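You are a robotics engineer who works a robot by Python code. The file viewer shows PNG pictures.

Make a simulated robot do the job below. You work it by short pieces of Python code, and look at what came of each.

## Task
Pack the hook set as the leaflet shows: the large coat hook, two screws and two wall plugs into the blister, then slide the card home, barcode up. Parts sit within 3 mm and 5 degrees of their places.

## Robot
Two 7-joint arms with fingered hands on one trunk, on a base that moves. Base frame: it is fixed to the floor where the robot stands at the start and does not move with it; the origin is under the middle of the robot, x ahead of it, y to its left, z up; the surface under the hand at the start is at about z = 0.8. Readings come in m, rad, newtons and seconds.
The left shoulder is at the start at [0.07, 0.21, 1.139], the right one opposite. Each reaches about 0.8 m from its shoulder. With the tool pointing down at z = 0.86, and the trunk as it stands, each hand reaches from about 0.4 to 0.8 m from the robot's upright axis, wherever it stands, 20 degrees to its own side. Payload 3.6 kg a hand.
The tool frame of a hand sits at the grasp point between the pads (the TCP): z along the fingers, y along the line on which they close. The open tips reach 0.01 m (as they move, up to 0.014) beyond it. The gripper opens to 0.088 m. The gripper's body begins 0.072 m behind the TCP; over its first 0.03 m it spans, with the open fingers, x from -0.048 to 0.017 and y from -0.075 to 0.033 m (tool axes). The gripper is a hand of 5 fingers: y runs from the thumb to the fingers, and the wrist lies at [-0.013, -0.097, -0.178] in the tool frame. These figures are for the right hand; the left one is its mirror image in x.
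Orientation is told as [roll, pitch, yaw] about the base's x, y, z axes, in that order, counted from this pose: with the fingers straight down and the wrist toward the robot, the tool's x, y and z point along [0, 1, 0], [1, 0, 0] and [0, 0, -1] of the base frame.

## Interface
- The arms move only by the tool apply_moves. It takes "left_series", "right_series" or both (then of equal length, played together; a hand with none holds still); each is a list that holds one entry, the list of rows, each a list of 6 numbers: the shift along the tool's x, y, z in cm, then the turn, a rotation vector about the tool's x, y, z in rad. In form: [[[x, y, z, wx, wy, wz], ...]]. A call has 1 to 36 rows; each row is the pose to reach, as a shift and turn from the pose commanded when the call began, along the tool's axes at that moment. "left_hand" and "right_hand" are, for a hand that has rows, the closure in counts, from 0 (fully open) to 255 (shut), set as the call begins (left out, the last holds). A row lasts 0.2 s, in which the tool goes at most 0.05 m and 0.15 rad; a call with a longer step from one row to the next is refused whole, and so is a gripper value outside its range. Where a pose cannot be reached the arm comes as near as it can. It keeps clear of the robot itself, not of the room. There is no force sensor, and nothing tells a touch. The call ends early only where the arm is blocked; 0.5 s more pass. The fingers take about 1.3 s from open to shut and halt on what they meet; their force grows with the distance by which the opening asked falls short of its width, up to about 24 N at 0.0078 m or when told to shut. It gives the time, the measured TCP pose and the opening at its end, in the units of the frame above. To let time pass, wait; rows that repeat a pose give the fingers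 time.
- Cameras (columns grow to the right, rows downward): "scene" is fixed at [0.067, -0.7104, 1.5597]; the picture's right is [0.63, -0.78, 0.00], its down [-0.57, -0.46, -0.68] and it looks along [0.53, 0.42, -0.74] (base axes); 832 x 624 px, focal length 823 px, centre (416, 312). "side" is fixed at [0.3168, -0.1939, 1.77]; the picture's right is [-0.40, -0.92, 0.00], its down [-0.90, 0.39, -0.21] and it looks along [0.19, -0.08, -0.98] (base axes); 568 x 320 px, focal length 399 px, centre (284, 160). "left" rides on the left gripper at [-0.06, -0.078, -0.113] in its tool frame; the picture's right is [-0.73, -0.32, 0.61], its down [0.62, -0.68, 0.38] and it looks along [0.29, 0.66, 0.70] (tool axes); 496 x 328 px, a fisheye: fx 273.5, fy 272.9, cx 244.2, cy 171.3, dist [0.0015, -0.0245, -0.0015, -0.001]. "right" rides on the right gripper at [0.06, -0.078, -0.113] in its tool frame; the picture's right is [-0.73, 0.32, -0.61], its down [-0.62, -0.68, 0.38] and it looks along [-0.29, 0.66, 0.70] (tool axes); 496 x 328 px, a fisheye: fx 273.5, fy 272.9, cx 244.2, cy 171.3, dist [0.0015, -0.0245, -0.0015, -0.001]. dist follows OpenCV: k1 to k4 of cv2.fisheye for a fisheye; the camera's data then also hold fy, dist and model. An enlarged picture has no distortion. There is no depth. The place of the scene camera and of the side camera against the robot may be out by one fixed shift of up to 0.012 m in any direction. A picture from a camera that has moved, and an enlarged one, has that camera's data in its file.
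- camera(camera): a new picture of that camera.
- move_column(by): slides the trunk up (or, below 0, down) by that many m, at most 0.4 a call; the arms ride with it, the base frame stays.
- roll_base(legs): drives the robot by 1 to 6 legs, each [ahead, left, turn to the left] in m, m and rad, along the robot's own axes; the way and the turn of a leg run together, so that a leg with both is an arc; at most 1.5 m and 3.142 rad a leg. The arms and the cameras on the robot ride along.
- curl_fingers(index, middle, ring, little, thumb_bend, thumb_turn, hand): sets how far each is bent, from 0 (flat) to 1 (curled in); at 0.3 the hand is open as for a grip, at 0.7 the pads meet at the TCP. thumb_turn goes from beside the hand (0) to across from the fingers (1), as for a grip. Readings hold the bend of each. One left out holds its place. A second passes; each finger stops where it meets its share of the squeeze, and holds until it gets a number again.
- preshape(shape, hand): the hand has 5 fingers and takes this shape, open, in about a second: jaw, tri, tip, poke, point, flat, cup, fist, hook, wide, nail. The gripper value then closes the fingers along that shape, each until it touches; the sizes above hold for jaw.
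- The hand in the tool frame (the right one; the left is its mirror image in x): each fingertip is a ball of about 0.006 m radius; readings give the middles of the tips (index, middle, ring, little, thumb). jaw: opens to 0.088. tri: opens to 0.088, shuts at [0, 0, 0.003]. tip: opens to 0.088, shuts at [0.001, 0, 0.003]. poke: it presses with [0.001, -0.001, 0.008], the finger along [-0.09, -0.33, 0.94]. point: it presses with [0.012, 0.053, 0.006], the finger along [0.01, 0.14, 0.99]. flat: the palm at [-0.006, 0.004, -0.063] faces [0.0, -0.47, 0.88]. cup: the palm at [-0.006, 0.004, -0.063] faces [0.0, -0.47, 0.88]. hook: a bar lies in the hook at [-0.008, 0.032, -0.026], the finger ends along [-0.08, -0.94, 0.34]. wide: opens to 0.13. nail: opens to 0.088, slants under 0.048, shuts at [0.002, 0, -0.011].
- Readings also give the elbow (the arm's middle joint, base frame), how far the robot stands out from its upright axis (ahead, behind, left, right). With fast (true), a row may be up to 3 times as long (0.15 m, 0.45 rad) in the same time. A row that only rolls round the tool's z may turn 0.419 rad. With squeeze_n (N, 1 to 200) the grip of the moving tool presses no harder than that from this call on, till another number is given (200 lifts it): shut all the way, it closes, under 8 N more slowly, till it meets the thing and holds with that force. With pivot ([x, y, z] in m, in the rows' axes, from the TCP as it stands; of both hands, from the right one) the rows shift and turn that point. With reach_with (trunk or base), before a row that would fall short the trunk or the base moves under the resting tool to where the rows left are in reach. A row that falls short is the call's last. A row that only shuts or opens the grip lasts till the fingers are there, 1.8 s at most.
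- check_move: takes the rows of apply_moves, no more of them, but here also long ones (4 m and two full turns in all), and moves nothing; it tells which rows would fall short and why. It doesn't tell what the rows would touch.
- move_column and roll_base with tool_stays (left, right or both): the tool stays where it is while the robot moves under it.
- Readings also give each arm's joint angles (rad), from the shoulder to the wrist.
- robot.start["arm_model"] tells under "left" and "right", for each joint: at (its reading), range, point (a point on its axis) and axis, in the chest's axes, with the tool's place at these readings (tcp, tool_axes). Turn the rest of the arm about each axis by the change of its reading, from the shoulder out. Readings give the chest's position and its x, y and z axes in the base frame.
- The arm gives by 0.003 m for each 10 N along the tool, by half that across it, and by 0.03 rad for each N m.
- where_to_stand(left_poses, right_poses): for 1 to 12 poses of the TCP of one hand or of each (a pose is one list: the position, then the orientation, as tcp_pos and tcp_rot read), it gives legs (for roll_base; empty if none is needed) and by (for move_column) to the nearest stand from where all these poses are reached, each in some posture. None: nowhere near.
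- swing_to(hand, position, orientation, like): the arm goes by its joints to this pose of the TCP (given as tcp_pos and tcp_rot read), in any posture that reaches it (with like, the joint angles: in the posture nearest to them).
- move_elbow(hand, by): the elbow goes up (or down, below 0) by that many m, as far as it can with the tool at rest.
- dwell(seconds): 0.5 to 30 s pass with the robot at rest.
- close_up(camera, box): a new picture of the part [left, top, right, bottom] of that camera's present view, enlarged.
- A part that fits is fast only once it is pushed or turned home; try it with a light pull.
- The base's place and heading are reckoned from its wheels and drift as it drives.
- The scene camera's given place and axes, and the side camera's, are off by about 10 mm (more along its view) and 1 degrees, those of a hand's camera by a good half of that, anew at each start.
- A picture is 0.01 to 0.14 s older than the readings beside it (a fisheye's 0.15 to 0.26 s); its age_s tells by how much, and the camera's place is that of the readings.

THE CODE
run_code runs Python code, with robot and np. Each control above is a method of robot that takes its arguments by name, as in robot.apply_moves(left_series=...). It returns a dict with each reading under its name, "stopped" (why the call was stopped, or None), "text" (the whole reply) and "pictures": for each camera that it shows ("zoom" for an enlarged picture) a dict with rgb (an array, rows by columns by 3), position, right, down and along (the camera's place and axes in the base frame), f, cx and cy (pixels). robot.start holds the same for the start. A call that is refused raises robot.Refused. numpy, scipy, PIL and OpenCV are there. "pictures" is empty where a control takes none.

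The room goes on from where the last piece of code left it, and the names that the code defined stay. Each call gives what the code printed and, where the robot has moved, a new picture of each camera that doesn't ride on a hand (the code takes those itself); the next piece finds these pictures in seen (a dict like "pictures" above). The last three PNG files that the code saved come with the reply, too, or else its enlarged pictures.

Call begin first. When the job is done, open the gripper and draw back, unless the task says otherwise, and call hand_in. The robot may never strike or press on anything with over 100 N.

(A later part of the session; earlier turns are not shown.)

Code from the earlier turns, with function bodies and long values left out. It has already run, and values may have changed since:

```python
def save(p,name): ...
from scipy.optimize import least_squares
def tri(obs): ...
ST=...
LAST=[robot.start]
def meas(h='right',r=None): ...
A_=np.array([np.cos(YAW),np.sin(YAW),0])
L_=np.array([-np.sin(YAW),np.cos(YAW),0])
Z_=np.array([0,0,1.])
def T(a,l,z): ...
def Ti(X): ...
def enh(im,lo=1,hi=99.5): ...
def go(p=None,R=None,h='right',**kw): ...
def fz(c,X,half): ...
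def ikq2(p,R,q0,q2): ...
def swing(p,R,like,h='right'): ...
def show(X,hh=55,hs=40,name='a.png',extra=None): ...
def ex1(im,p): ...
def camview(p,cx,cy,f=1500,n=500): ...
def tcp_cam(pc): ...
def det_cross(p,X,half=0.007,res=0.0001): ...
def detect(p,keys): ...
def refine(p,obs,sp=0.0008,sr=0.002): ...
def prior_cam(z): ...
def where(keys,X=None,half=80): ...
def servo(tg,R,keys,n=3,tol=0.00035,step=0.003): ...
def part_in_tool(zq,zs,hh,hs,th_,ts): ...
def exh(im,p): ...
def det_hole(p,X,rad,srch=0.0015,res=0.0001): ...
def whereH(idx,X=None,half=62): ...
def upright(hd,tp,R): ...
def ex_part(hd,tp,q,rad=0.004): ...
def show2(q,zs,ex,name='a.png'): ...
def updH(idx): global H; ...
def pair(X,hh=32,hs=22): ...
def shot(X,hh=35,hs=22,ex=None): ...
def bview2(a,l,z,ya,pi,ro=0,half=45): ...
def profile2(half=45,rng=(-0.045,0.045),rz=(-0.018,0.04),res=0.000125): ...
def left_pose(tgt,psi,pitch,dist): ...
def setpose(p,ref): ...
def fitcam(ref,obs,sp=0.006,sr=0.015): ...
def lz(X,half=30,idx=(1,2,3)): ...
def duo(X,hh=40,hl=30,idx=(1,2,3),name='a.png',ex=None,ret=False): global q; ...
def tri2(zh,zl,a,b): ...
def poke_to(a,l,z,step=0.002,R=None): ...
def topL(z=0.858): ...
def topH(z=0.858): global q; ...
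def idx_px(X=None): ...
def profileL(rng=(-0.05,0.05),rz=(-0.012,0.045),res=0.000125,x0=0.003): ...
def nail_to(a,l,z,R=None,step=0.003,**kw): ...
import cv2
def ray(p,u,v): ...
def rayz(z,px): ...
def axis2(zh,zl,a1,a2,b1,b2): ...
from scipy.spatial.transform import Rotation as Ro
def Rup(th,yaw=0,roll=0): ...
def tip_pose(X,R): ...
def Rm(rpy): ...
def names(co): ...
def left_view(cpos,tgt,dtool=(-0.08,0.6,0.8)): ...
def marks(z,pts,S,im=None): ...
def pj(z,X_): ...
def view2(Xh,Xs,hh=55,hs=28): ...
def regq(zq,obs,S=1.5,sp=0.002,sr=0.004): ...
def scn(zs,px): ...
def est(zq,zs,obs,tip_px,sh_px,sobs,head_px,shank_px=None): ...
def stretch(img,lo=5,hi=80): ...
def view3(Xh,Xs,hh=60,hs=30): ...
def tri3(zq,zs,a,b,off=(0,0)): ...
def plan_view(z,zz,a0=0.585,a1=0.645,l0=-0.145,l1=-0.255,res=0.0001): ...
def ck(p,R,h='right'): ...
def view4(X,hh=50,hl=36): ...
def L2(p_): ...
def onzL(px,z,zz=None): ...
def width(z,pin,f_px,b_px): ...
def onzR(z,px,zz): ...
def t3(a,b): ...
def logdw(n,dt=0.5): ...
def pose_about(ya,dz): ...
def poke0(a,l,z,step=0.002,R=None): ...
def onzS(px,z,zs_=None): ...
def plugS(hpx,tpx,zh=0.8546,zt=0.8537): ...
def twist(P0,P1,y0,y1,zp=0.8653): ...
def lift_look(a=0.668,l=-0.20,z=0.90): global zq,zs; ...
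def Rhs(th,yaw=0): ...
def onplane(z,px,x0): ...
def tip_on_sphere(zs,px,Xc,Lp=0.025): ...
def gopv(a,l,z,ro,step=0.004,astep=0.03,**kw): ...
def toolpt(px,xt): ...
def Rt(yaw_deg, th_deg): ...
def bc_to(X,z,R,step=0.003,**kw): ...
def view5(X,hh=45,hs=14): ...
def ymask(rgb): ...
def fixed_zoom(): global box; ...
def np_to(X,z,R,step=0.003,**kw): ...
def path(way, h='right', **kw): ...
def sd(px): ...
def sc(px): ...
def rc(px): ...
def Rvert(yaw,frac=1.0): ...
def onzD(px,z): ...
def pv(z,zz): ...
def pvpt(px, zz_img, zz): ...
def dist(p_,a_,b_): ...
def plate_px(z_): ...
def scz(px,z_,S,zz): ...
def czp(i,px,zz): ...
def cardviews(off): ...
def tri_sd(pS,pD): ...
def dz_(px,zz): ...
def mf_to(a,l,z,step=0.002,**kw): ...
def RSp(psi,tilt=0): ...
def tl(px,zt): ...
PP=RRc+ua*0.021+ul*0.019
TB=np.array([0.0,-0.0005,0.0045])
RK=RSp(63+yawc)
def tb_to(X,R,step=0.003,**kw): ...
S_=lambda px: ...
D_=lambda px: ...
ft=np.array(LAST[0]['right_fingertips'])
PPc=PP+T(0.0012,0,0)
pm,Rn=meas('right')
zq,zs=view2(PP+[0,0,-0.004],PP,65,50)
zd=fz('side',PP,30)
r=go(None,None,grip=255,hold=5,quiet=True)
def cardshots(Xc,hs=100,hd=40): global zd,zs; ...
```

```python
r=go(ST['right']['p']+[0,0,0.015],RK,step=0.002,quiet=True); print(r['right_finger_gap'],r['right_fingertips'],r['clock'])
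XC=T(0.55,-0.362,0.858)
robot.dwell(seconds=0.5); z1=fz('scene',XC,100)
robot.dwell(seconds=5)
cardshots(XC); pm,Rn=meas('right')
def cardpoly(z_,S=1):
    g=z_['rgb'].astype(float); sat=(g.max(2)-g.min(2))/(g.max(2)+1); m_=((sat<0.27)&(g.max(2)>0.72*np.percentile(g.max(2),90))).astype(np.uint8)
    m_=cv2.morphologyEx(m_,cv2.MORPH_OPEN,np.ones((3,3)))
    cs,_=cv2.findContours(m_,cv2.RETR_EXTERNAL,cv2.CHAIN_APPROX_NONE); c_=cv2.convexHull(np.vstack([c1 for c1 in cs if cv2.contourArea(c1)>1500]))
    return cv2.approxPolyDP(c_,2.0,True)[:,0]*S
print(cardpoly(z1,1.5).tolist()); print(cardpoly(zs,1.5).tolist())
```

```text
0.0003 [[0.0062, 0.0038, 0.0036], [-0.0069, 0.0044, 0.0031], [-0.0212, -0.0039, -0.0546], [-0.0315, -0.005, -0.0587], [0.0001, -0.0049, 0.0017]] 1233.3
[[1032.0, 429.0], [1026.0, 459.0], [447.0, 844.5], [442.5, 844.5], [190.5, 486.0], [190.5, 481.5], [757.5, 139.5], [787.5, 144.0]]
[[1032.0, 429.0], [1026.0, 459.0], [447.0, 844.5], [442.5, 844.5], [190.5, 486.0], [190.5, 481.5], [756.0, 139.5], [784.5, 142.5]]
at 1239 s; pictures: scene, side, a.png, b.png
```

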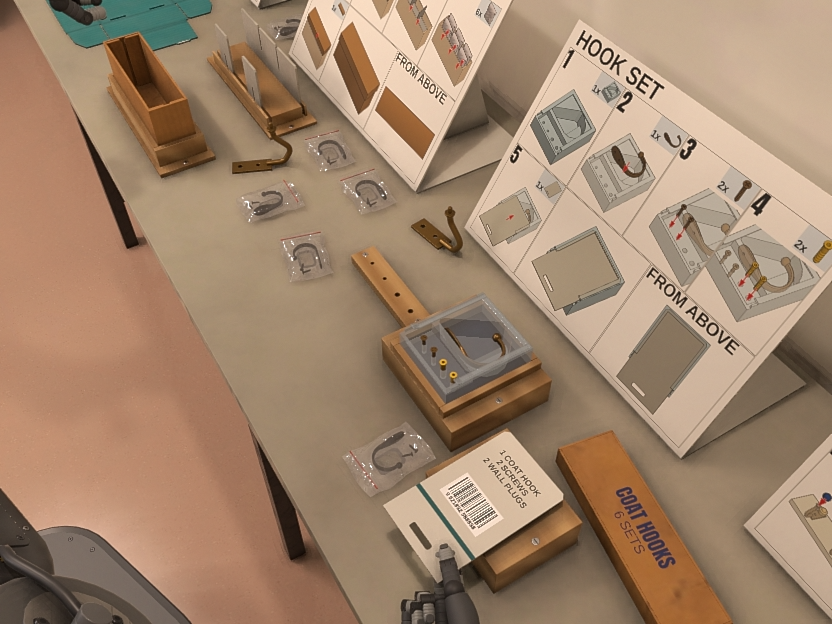

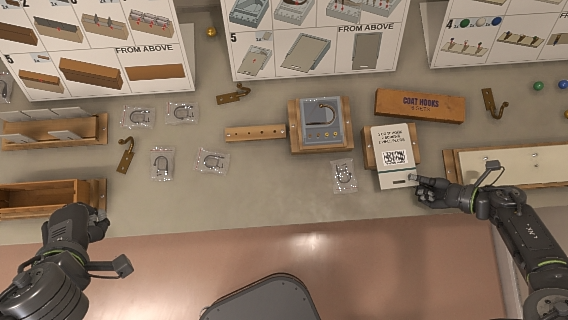

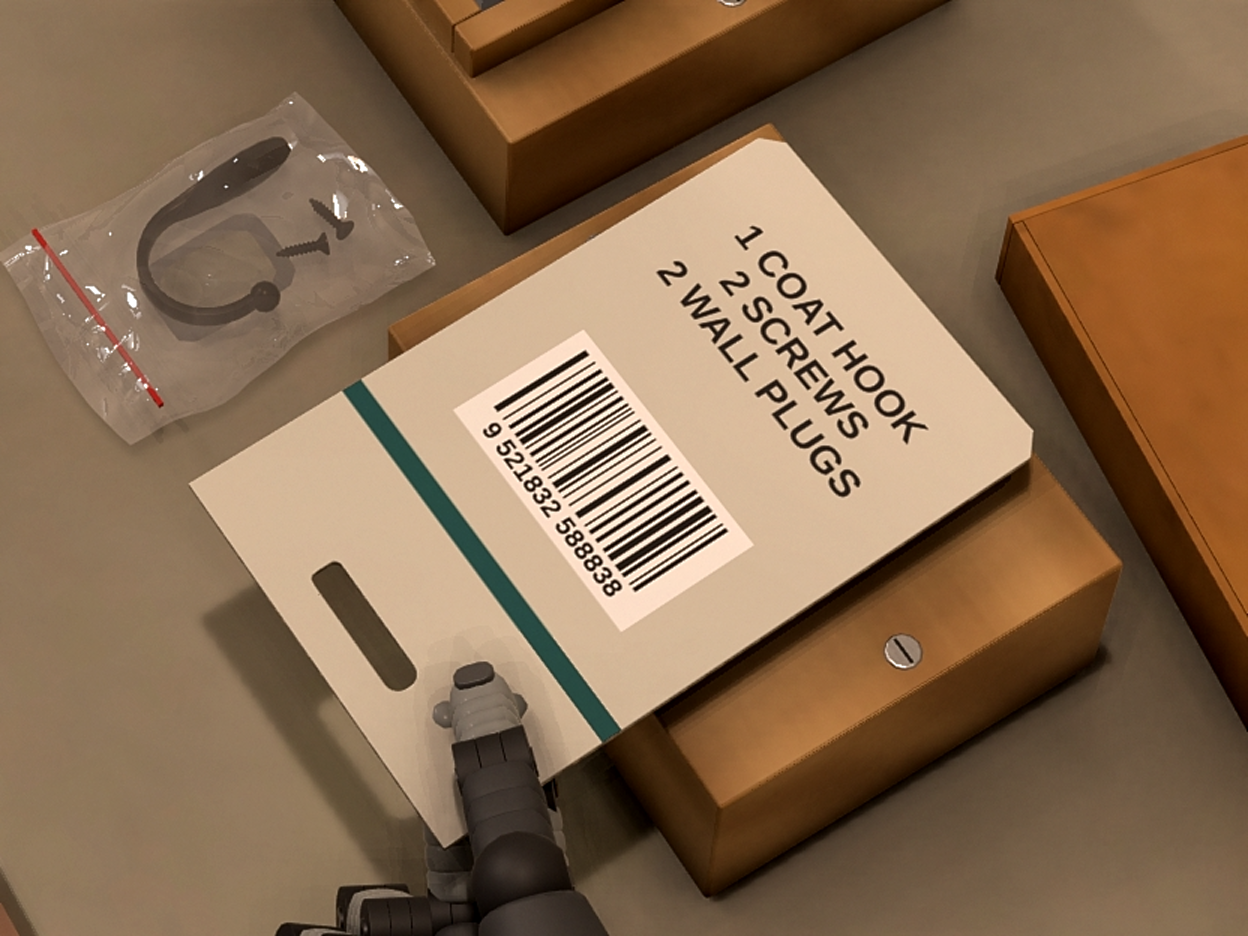

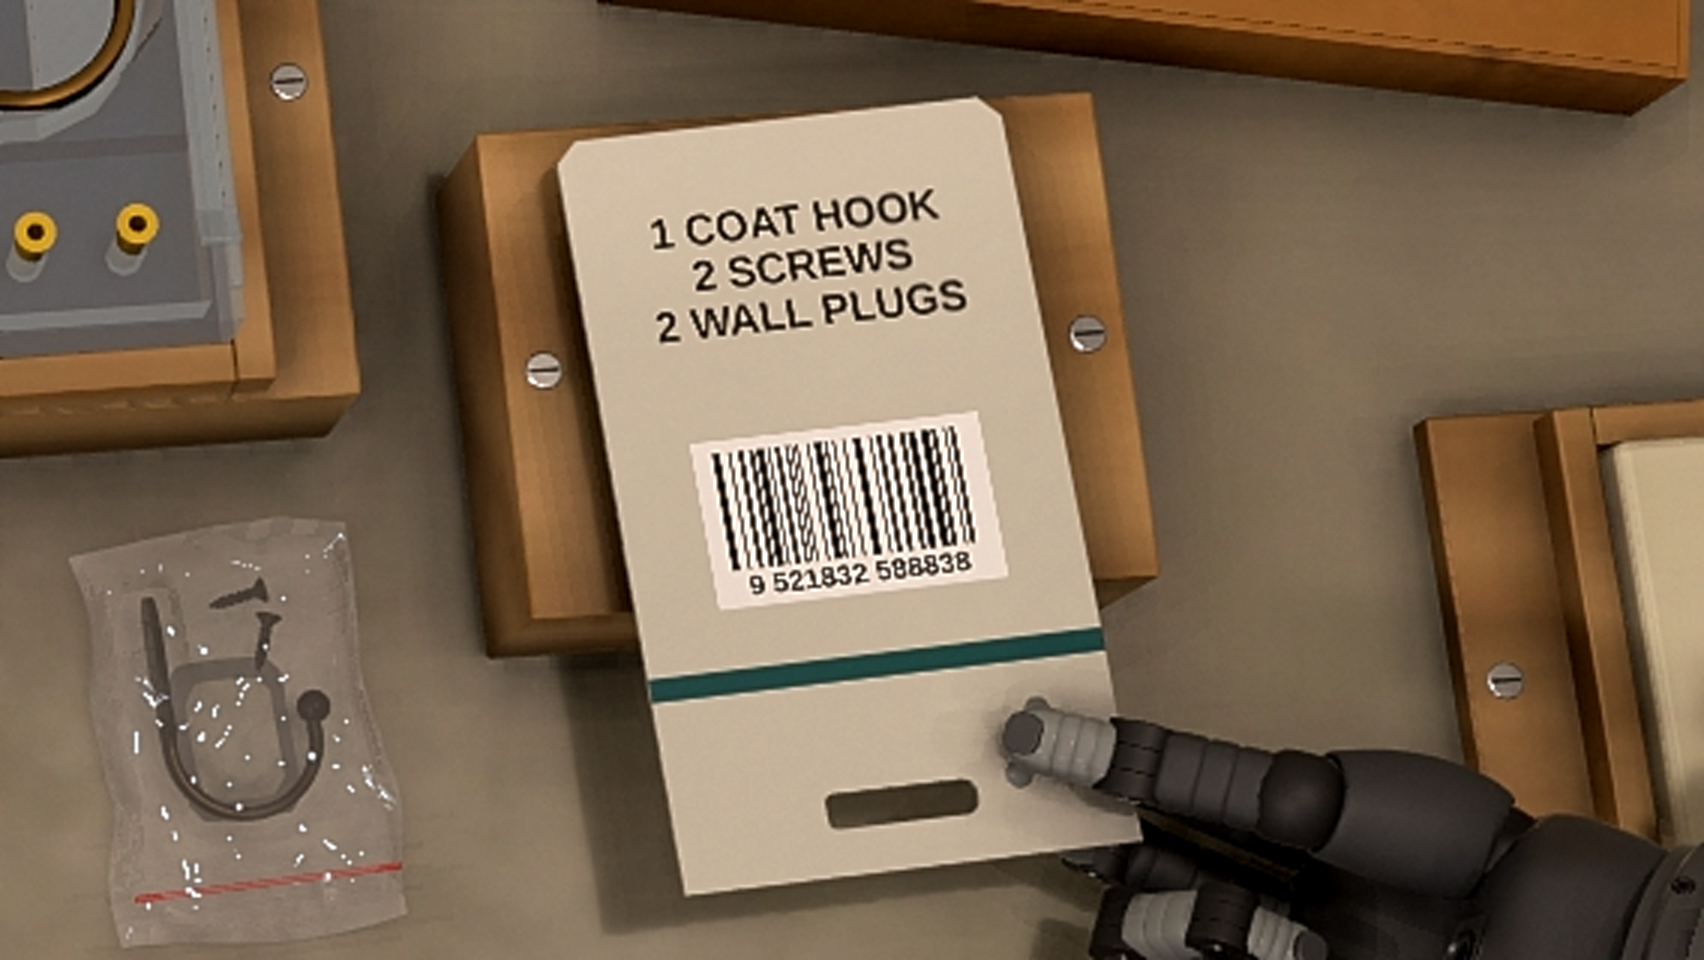

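```python
CM=np.array([[-150.2,45.1,0],[-4.4,45.1,0],[0,40.7,0],[0,-40.7,0],[-4.4,-45.1,0],[-150.2,-45.1,0]])*1e-3
TF=np.column_stack([A_,L_,Z_])
def fitcard(obs,x0,sv=None):
    # obs: list of (z,S,{idx:px}); pose = front-edge centre (a,l,z), rotvec in table frame
    def pts(v): return (TF@(v[:3,None]+Ro.from_rotvec(v[3:]).as_matrix()@CM.T)).T
    def res(v):
        P_=pts(v); return np.concatenate([(pj(z_,P_[i_])-np.array(px)/S_1)*np.linalg.norm(P_[i_]-np.array(z_['position']))/z_['f']*1e3 for z_,S_1,d_ in obs for i_,px in d_.items()])
    s_=least_squares(res,np.array(x0,float),x_scale=[1e-3]*3+[1e-2]*3); v=s_.x
    print('front',(v[:3]*1e3).round(2),'rot deg',np.degrees(v[3:]).round(2),'rms',np.sqrt(np.mean(s_.fun**2)).round(2),'corner z',(pts(v)[:,2]*1e3).round(1))
    return v
v=fitcard([(zs,1.5,{0:(189,484),1:(757,138),2:(785,142),3:(1033,429),4:(1031,457),5:(445,846)}),(zd,3,{0:(686,895),1:(558,163),2:(576,141),3:(976,97),4:(1001,115),5:(1143,841)})],[0.626,-0.36,0.86,0,0,0])
Rcard=TF@Ro.from_rotvec(v[3:]).as_matrix(); Pcard=TF@v[:3]
pc_,Rc_=ST['right']['p'],ST['right']['R']
print('meas-cmd',Ti(pm-pc_)*1e3,np.degrees(Ti(Ro.from_matrix(Rn@Rc_.T).as_rotvec())))
CT_R=Rc_.T@Rcard; CT_p=Rc_.T@(Pcard-pc_)
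def hand_for(a,l,z,roll=0,pitch=0,yaw=-0.38):
    Rw=TF@Ro.from_rotvec(np.radians([roll,pitch,yaw])).as_matrix(); Rh=Rw@CT_R.T; return T(a,l,z)-Rh@CT_p,Rh
for a_ in (0.58,0.61,0.645,0.66):
    p_,R1=hand_for(a_,-0.1982,0.87); print(a_,Ti(p_).round(4),ck(p_+[0,0,0.02],R1),[Ti(p_+R1@np.array(x_)).round(3) for x_ in ([0.014,0.039,-0.025],[0.02,0.033,-0.058],[0.015,0.015,-0.085],[0.06,-0.078,-0.113])])
```

```text
front [ 624.61 -357.31  859.54] rot deg [ 2.15 -0.39  2.84] rms 0.22 corner z [860.1 861.2 861.1 858.  857.8 856.7]
meas-cmd [-0.2606  0.6394 -0.5   ] [0.2415 0.1312 0.0435]
0.58 [ 0.451  -0.2267  0.8717] ok [array([ 0.451, -0.257,  0.834]), array([ 0.44 , -0.288,  0.841]), array([ 0.423, -0.309,  0.86 ]), array([ 0.449, -0.352,  0.954])]
0.61 [ 0.481  -0.2267  0.8717] ok [array([ 0.481, -0.257,  0.834]), array([ 0.47 , -0.288,  0.841]), array([ 0.453, -0.309,  0.86 ]), array([ 0.479, -0.352,  0.954])]
0.645 [ 0.516  -0.2267  0.8717] ok [array([ 0.516, -0.257,  0.834]), array([ 0.505, -0.288,  0.841]), array([ 0.488, -0.309,  0.86 ]), array([ 0.514, -0.352,  0.954])]
0.66 [ 0.531  -0.2267  0.8717] ok [array([ 0.531, -0.257,  0.834]), array([ 0.52 , -0.288,  0.841]), array([ 0.503, -0.309,  0.86 ]), array([ 0.529, -0.352,  0.954])]
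at 1239 s; pictures: scene, side
```

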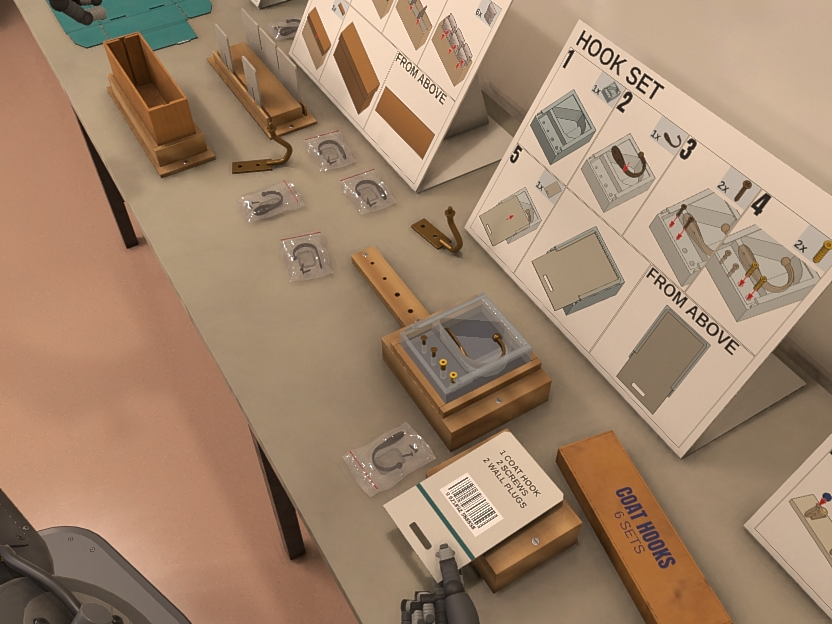

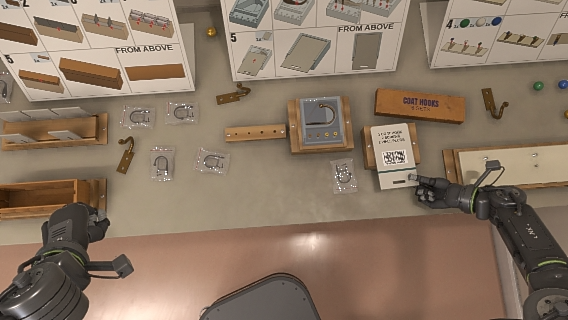

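```python
import inspect
print(ST)
print(meas('right'))
```

```text
{'right': {'p': array([ 0.3352, -0.5381,  0.8591]), 'R': array([[ 0.6973,  0.    ,  0.7168],
       [-0.7168,  0.    ,  0.6973],
       [ 0.    , -1.    ,  0.    ]])}, 'left': {'p': array([0.4668, 0.0528, 1.1131]), 'R': array([[-0.002,  1.   , -0.002],
       [ 1.   ,  0.002, -0.   ],
       [-0.   , -0.002, -1.   ]])}}
(array([ 0.3352, -0.5374,  0.8586]), array([[ 0.6979, -0.0007,  0.7162],
       [-0.7162,  0.0047,  0.6979],
       [-0.0039, -1.    ,  0.0028]]))
at 1239 s; pictures: none, as the robot has not moved
```

```python
p0_,R0_=hand_for(0.6246,-0.3573,0.895,roll=1.5,pitch=-0.3,yaw=2.0)
p1_,R1_=hand_for(0.575,-0.3573,0.905)
p2_,R2_=hand_for(0.575,-0.1982,0.905)
for pp,RR_ in [(p0_,R0_),(p1_,R1_),(p2_,R2_)]:
    print(Ti(pp).round(4),ck(pp,RR_))
r=path([(p0_,R0_,0.006,0.02),(p1_,R1_,0.008,0.02),(p2_,R2_,0.012,0.02)])
print(r['text'][:900])
cardshots(T(0.52,-0.1982,0.90),hs=130,hd=60)
```

```text
[ 0.4969 -0.3911  0.8952] ok
[ 0.446  -0.3858  0.9067] ok
[ 0.446  -0.2267  0.9067] ok
clock: 1245.3
left_tcp_pos: [0.4658, 0.0533, 1.1143]
left_tcp_rot: [0.003, -0.002, 0.0]
left_finger_gap: 0.0
left_shape: fist
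left_bend: [1.0, 1.0, 1.0, 1.0, 0.87, 0.85]
left_fingertips: [[-0.0047, -0.0037, -0.0482], [0.0083, -0.0069, -0.0484], [0.0214, -0.0079, -0.0526], [0.0306, -0.0071, -0.056], [-0.0169, 0.0151, -0.0167]]
left_joint angles: [2.454, 0.49, -2.037, 2.046, 1.602, -1.168, 1.497]
left_elbow: [0.2614, 0.3324, 1.3549]
right_tcp_pos: [0.3427, -0.3661, 0.909]
right_tcp_rot: [0.249, 1.535, -2.178]
right_finger_gap: 0.0003
right_shape: tri
right_bend: [0.7, 0.71, 1.0, 1.0, 0.7, 1.0]
right_fingertips: [[0.0062, 0.0038, 0.0036], [-0.0069, 0.0044, 0.0031], [-0.0212, -0.0039, -0.0546], [-0.0315, -0.005, -0.0587], [0.0001, -0.0049, 0.0017]]
right_joint angles: [0.75, 2.011, -1.559, 2.222, -0.01, 0.319, -2.058]
right_elbow: [0.0002, -0.4997, 1.2195]
right joints allow a turn about the
at 1246 s; pictures: scene, side, a.png, b.png
```

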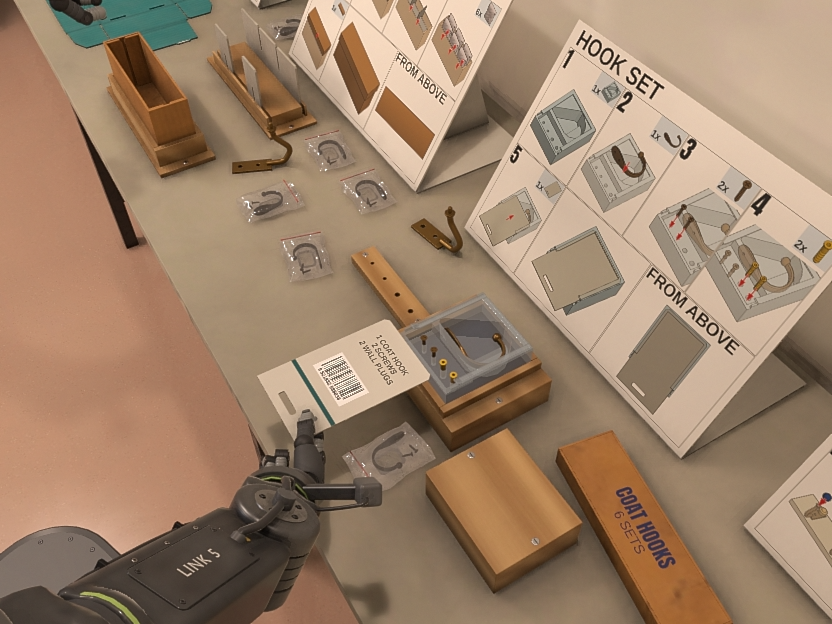

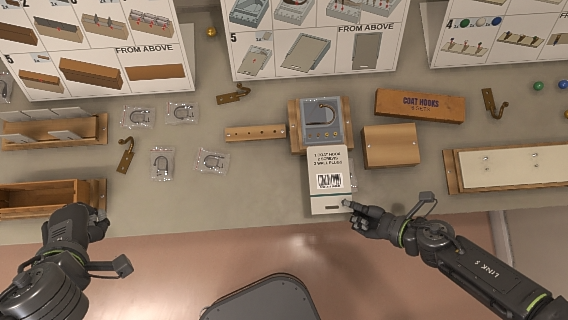

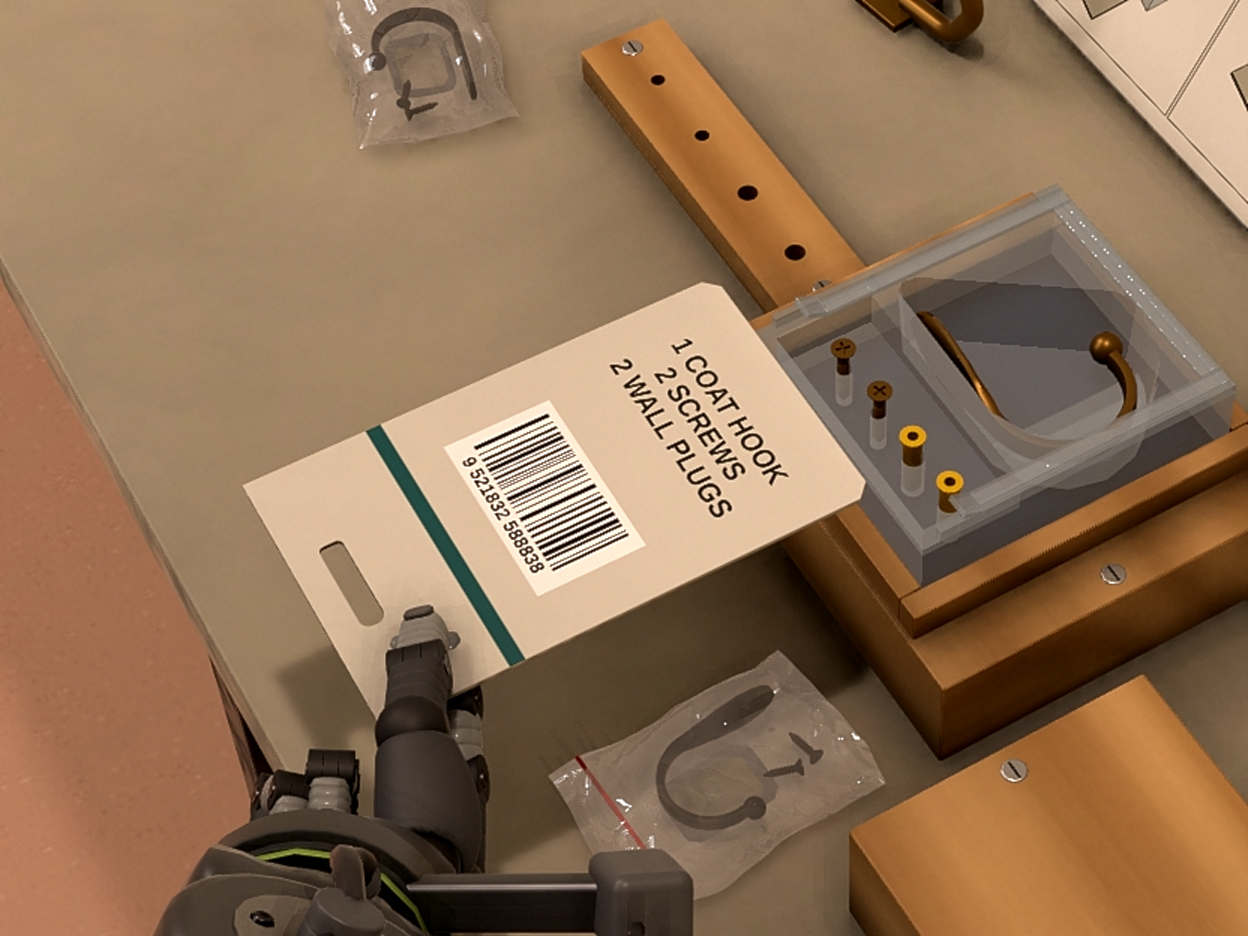

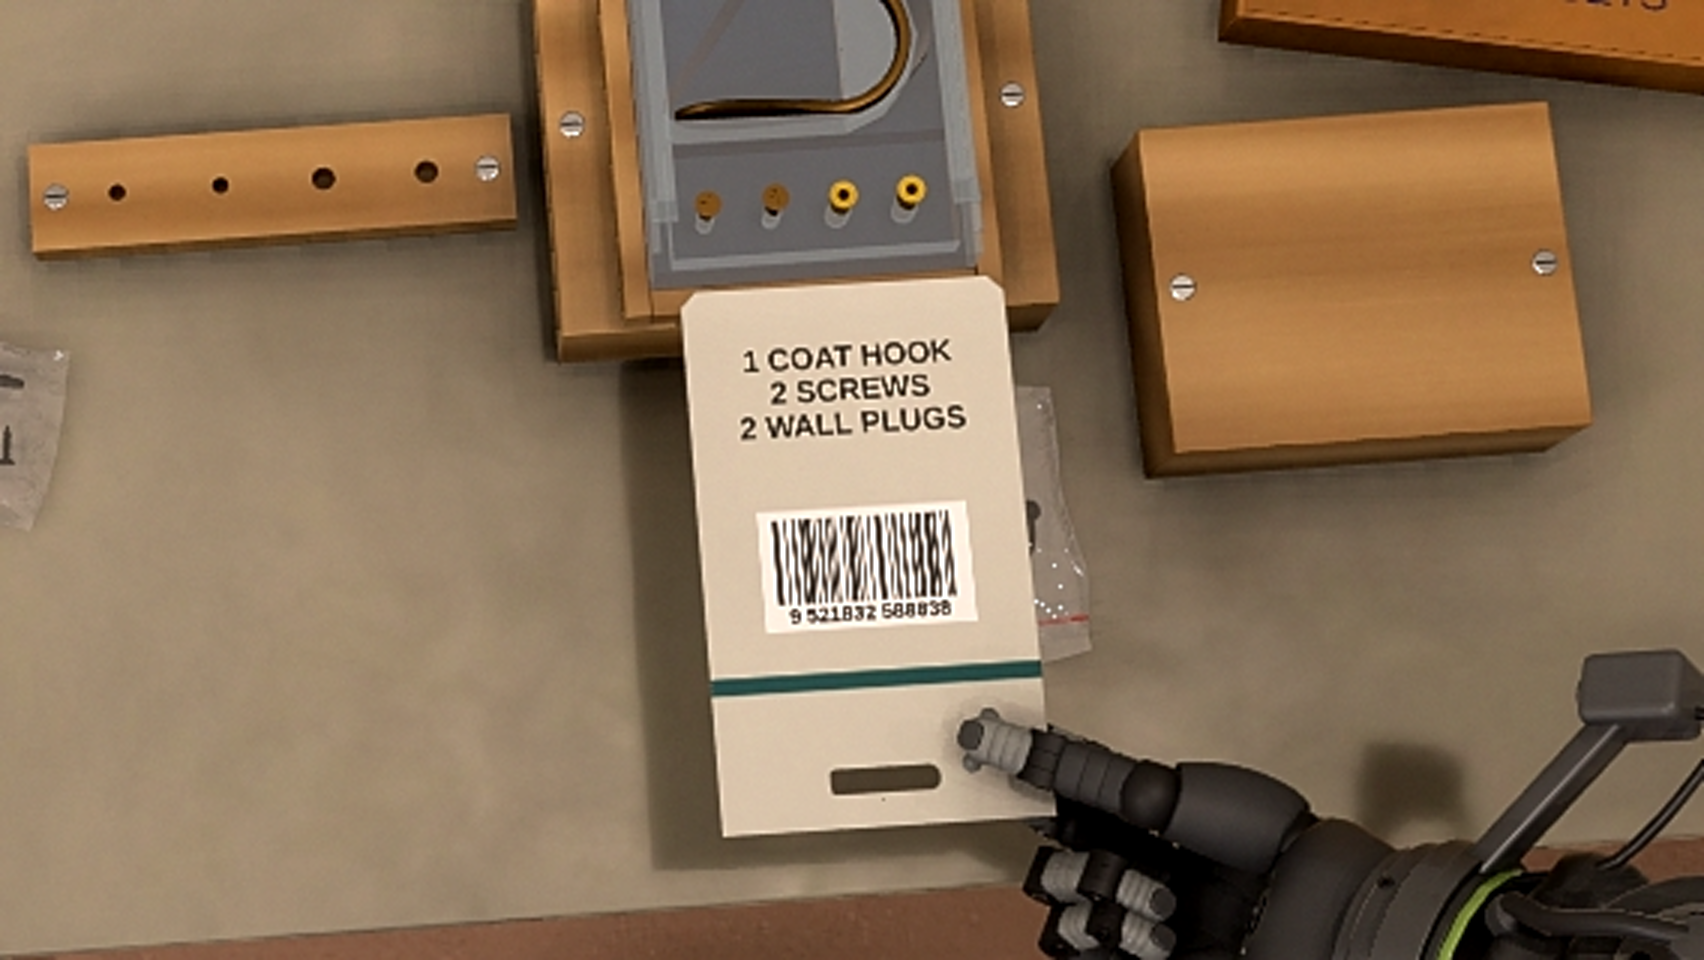

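```python
v=fitcard([(zs,1.5,{0:(243,486),1:(702,282),2:(722,287),3:(864,478),4:(864,498)}),(zd,3,{0:(722,837),1:(681,308),2:(694,293),3:(988,276),4:(1003,289),5:(1055,814)})],[0.575,-0.198,0.905,0,0,0])
pm,Rme=meas('right'); print(((TF.T@(pm-ST['right']['p']))*1e3).round(2), np.degrees(TF.T@Ro.from_matrix(Rme@ST['right']['R'].T).as_rotvec()).round(2))
p3_,R3_=hand_for(0.575,-0.1982,0.876)
r=path([(p3_,R3_,0.005,0.02)])
cardshots(T(0.545,-0.1982,0.875),hs=115,hd=45)
pm,Rme=meas('right'); print(((TF.T@(pm-ST['right']['p']))*1e3).round(2), np.degrees(TF.T@Ro.from_matrix(Rme@ST['right']['R'].T).as_rotvec()).round(2))
print(LAST[0]['right_joint angles'])
```

```text
front [ 574.43 -198.97  905.6 ] rot deg [ 0.66 -0.12 -0.68] rms 0.4 corner z [905.8 906.1 906.1 905.1 905.1 904.8]
[ 0.28 -1.95  2.35] [ 0.15  0.07 -0.05]
[ 0.61  0.08 -0.45] [ 0.32  0.04 -0.11]
[0.833, 1.936, -1.684, 2.168, 0.017, 0.297, -2.143]
at 1248 s; pictures: scene, side, a.png, b.png
```

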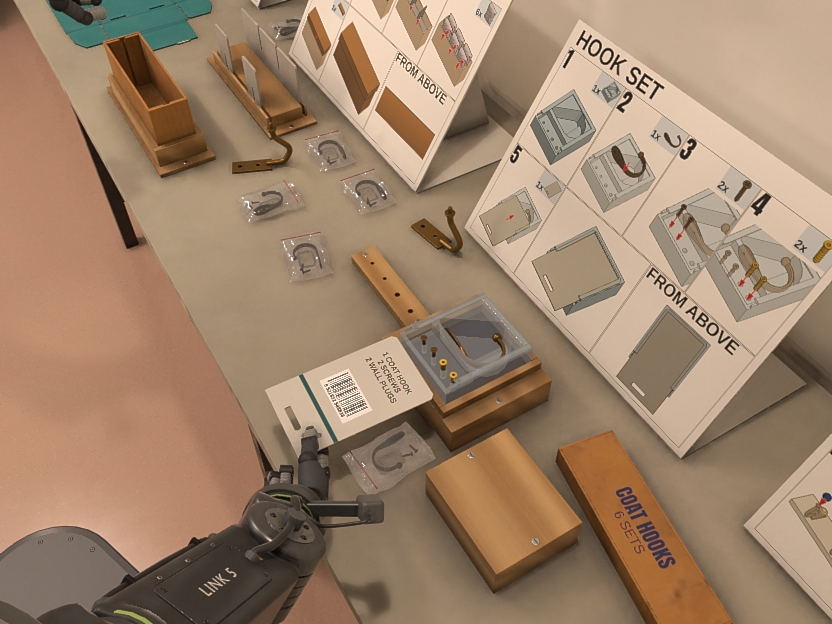

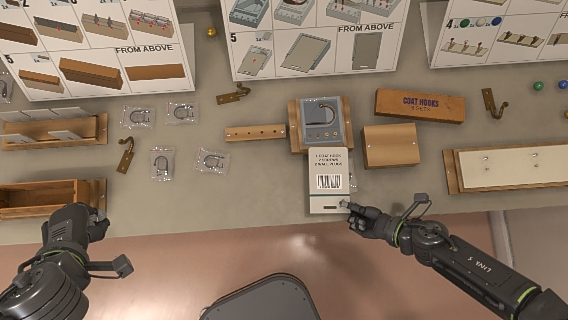

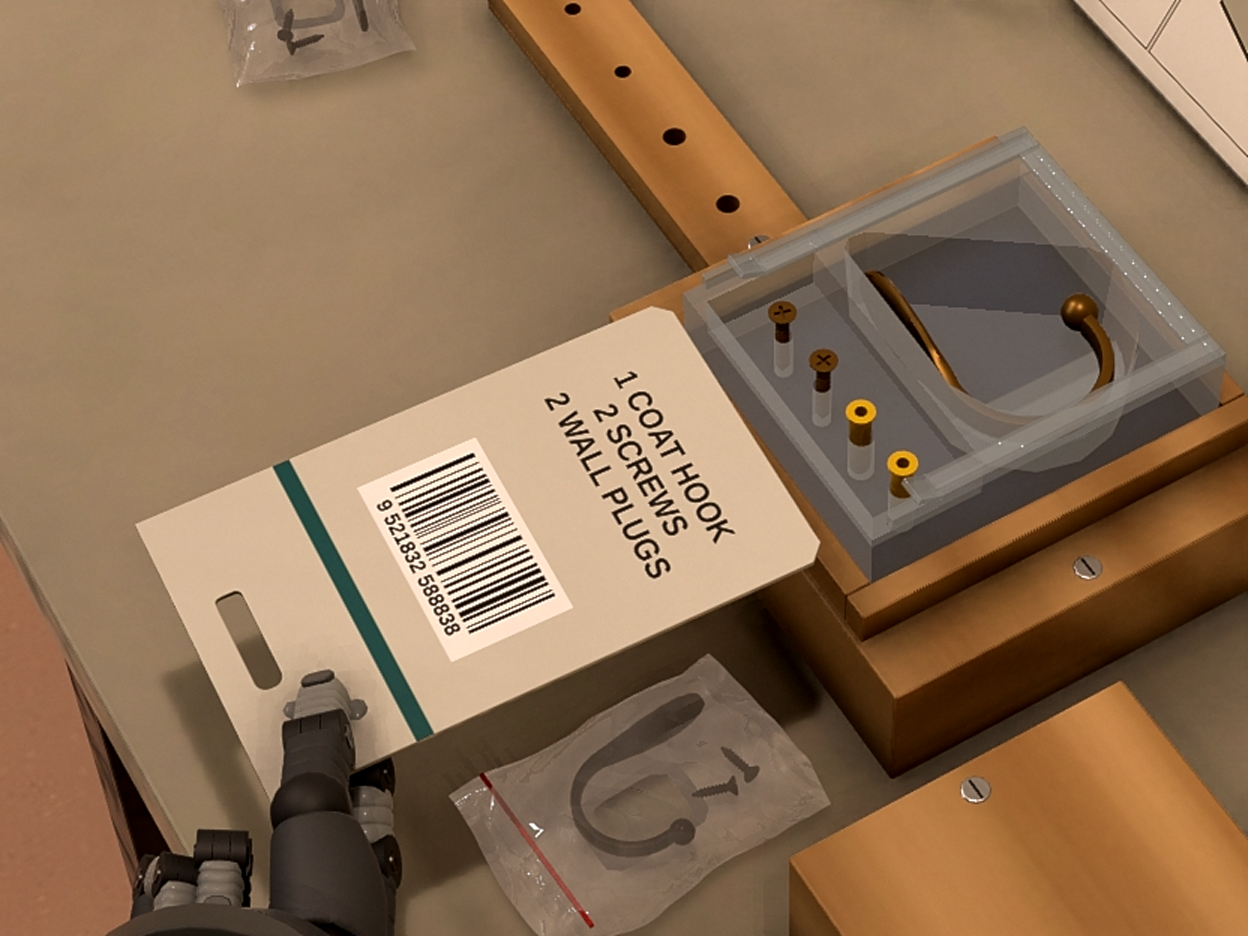

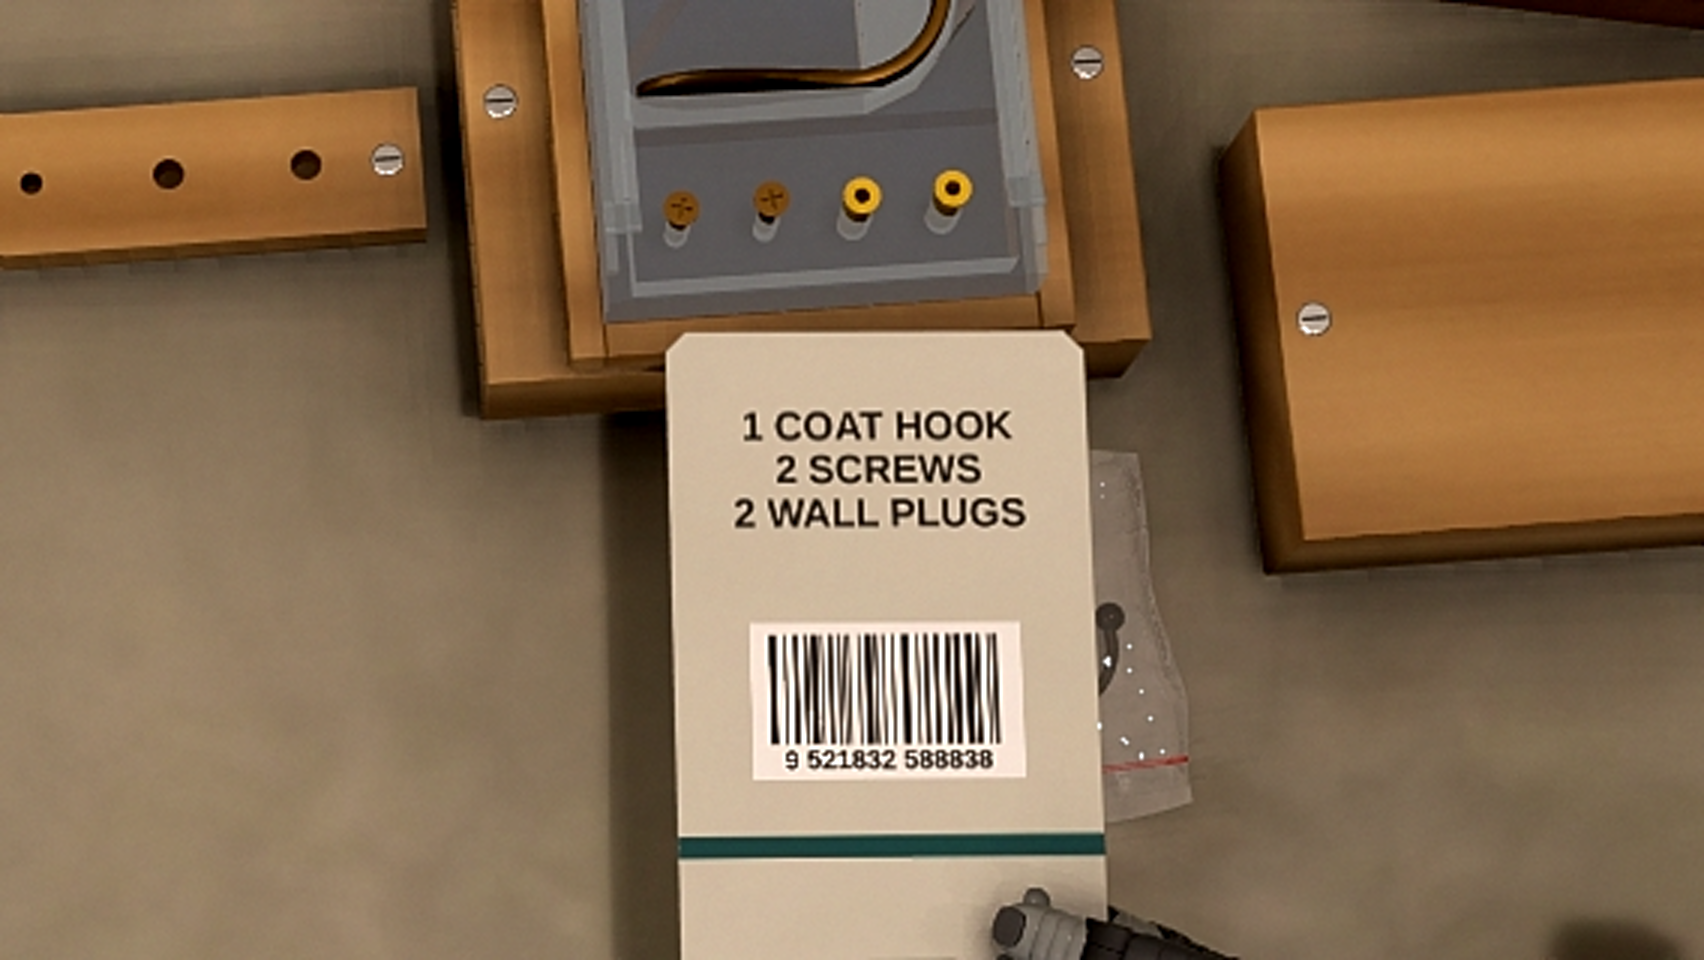

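```python
v=fitcard([(zs,1.5,{0:(135,525),1:(651,306),2:(673,312),3:(820,541),4:(816,562)}),(zd,3,{1:(665,351),2:(683,332),3:(1064,330),4:(1084,349)})],[0.575,-0.198,0.875,0,0,0])
print(r['text'][:1200])
zs0,zd0=zs,zd
robot.dwell(seconds=2)
cardshots(T(0.545,-0.1982,0.875),hs=115,hd=45)
print(np.abs(zs['rgb'].astype(int)-zs0['rgb']).mean(), np.abs(zd['rgb'].astype(int)-zd0['rgb']).mean())
zr=robot.camera(camera='right')['pictures']['right']
save(cv2.resize(enh(zr['rgb']),(1488,984),interpolation=cv2.INTER_CUBIC),'c.png')
```

```text
front [ 576.68 -205.38  880.09] rot deg [ 2.5  -1.38 -3.26] rms 0.29 corner z [878.7 882.  881.9 878.3 878.  874.7]
clock: 1247.4
left_tcp_pos: [0.4658, 0.0532, 1.1143]
left_tcp_rot: [0.003, -0.002, 0.0]
left_finger_gap: 0.0
left_shape: fist
left_bend: [1.0, 1.0, 1.0, 1.0, 0.87, 0.85]
left_fingertips: [[-0.0047, -0.0037, -0.0482], [0.0083, -0.0069, -0.0484], [0.0214, -0.0079, -0.0526], [0.0306, -0.0071, -0.056], [-0.0169, 0.0151, -0.0167]]
left_joint angles: [2.454, 0.492, -2.037, 2.046, 1.602, -1.168, 1.497]
left_elbow: [0.2614, 0.3324, 1.3549]
right_tcp_pos: [0.3437, -0.3643, 0.8772]
right_tcp_rot: [0.242, 1.538, -2.186]
right_finger_gap: 0.0004
right_shape: tri
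right_bend: [0.7, 0.71, 1.0, 1.0, 0.7, 1.0]
right_fingertips: [[0.0067, 0.0055, 0.0025], [-0.0081, 0.0039, 0.0035], [-0.0212, -0.0039, -0.0546], [-0.0315, -0.005, -0.0587], [-0.0003, -0.0032, 0.0025]]
right_joint angles: [0.833, 1.936, -1.684, 2.168, 0.017, 0.297, -2.143]
right_elbow: [0.0034, -0.5086, 1.1965]
right joints allow a turn about the tool's z of: [1.396, -0.873]
trunk travel left (down, up): [-0.681, 0.259]
robot x, y, heading: [0.0003, -0.0016, -0.004]
stands out: [0.502, 0.267, 0.4, 0.567]
chest position: [0.0018, -0.0014, 1.1447]
chest axes: [[1.0, 0.0, -0.0016], [0.0, 1.0, 0.0013], [0.0016, -0.0013, 1.0]]
2.3520690797583828 3.2485126907276993
at 1250 s; pictures: scene, side, a.png, b.png, c.png
```

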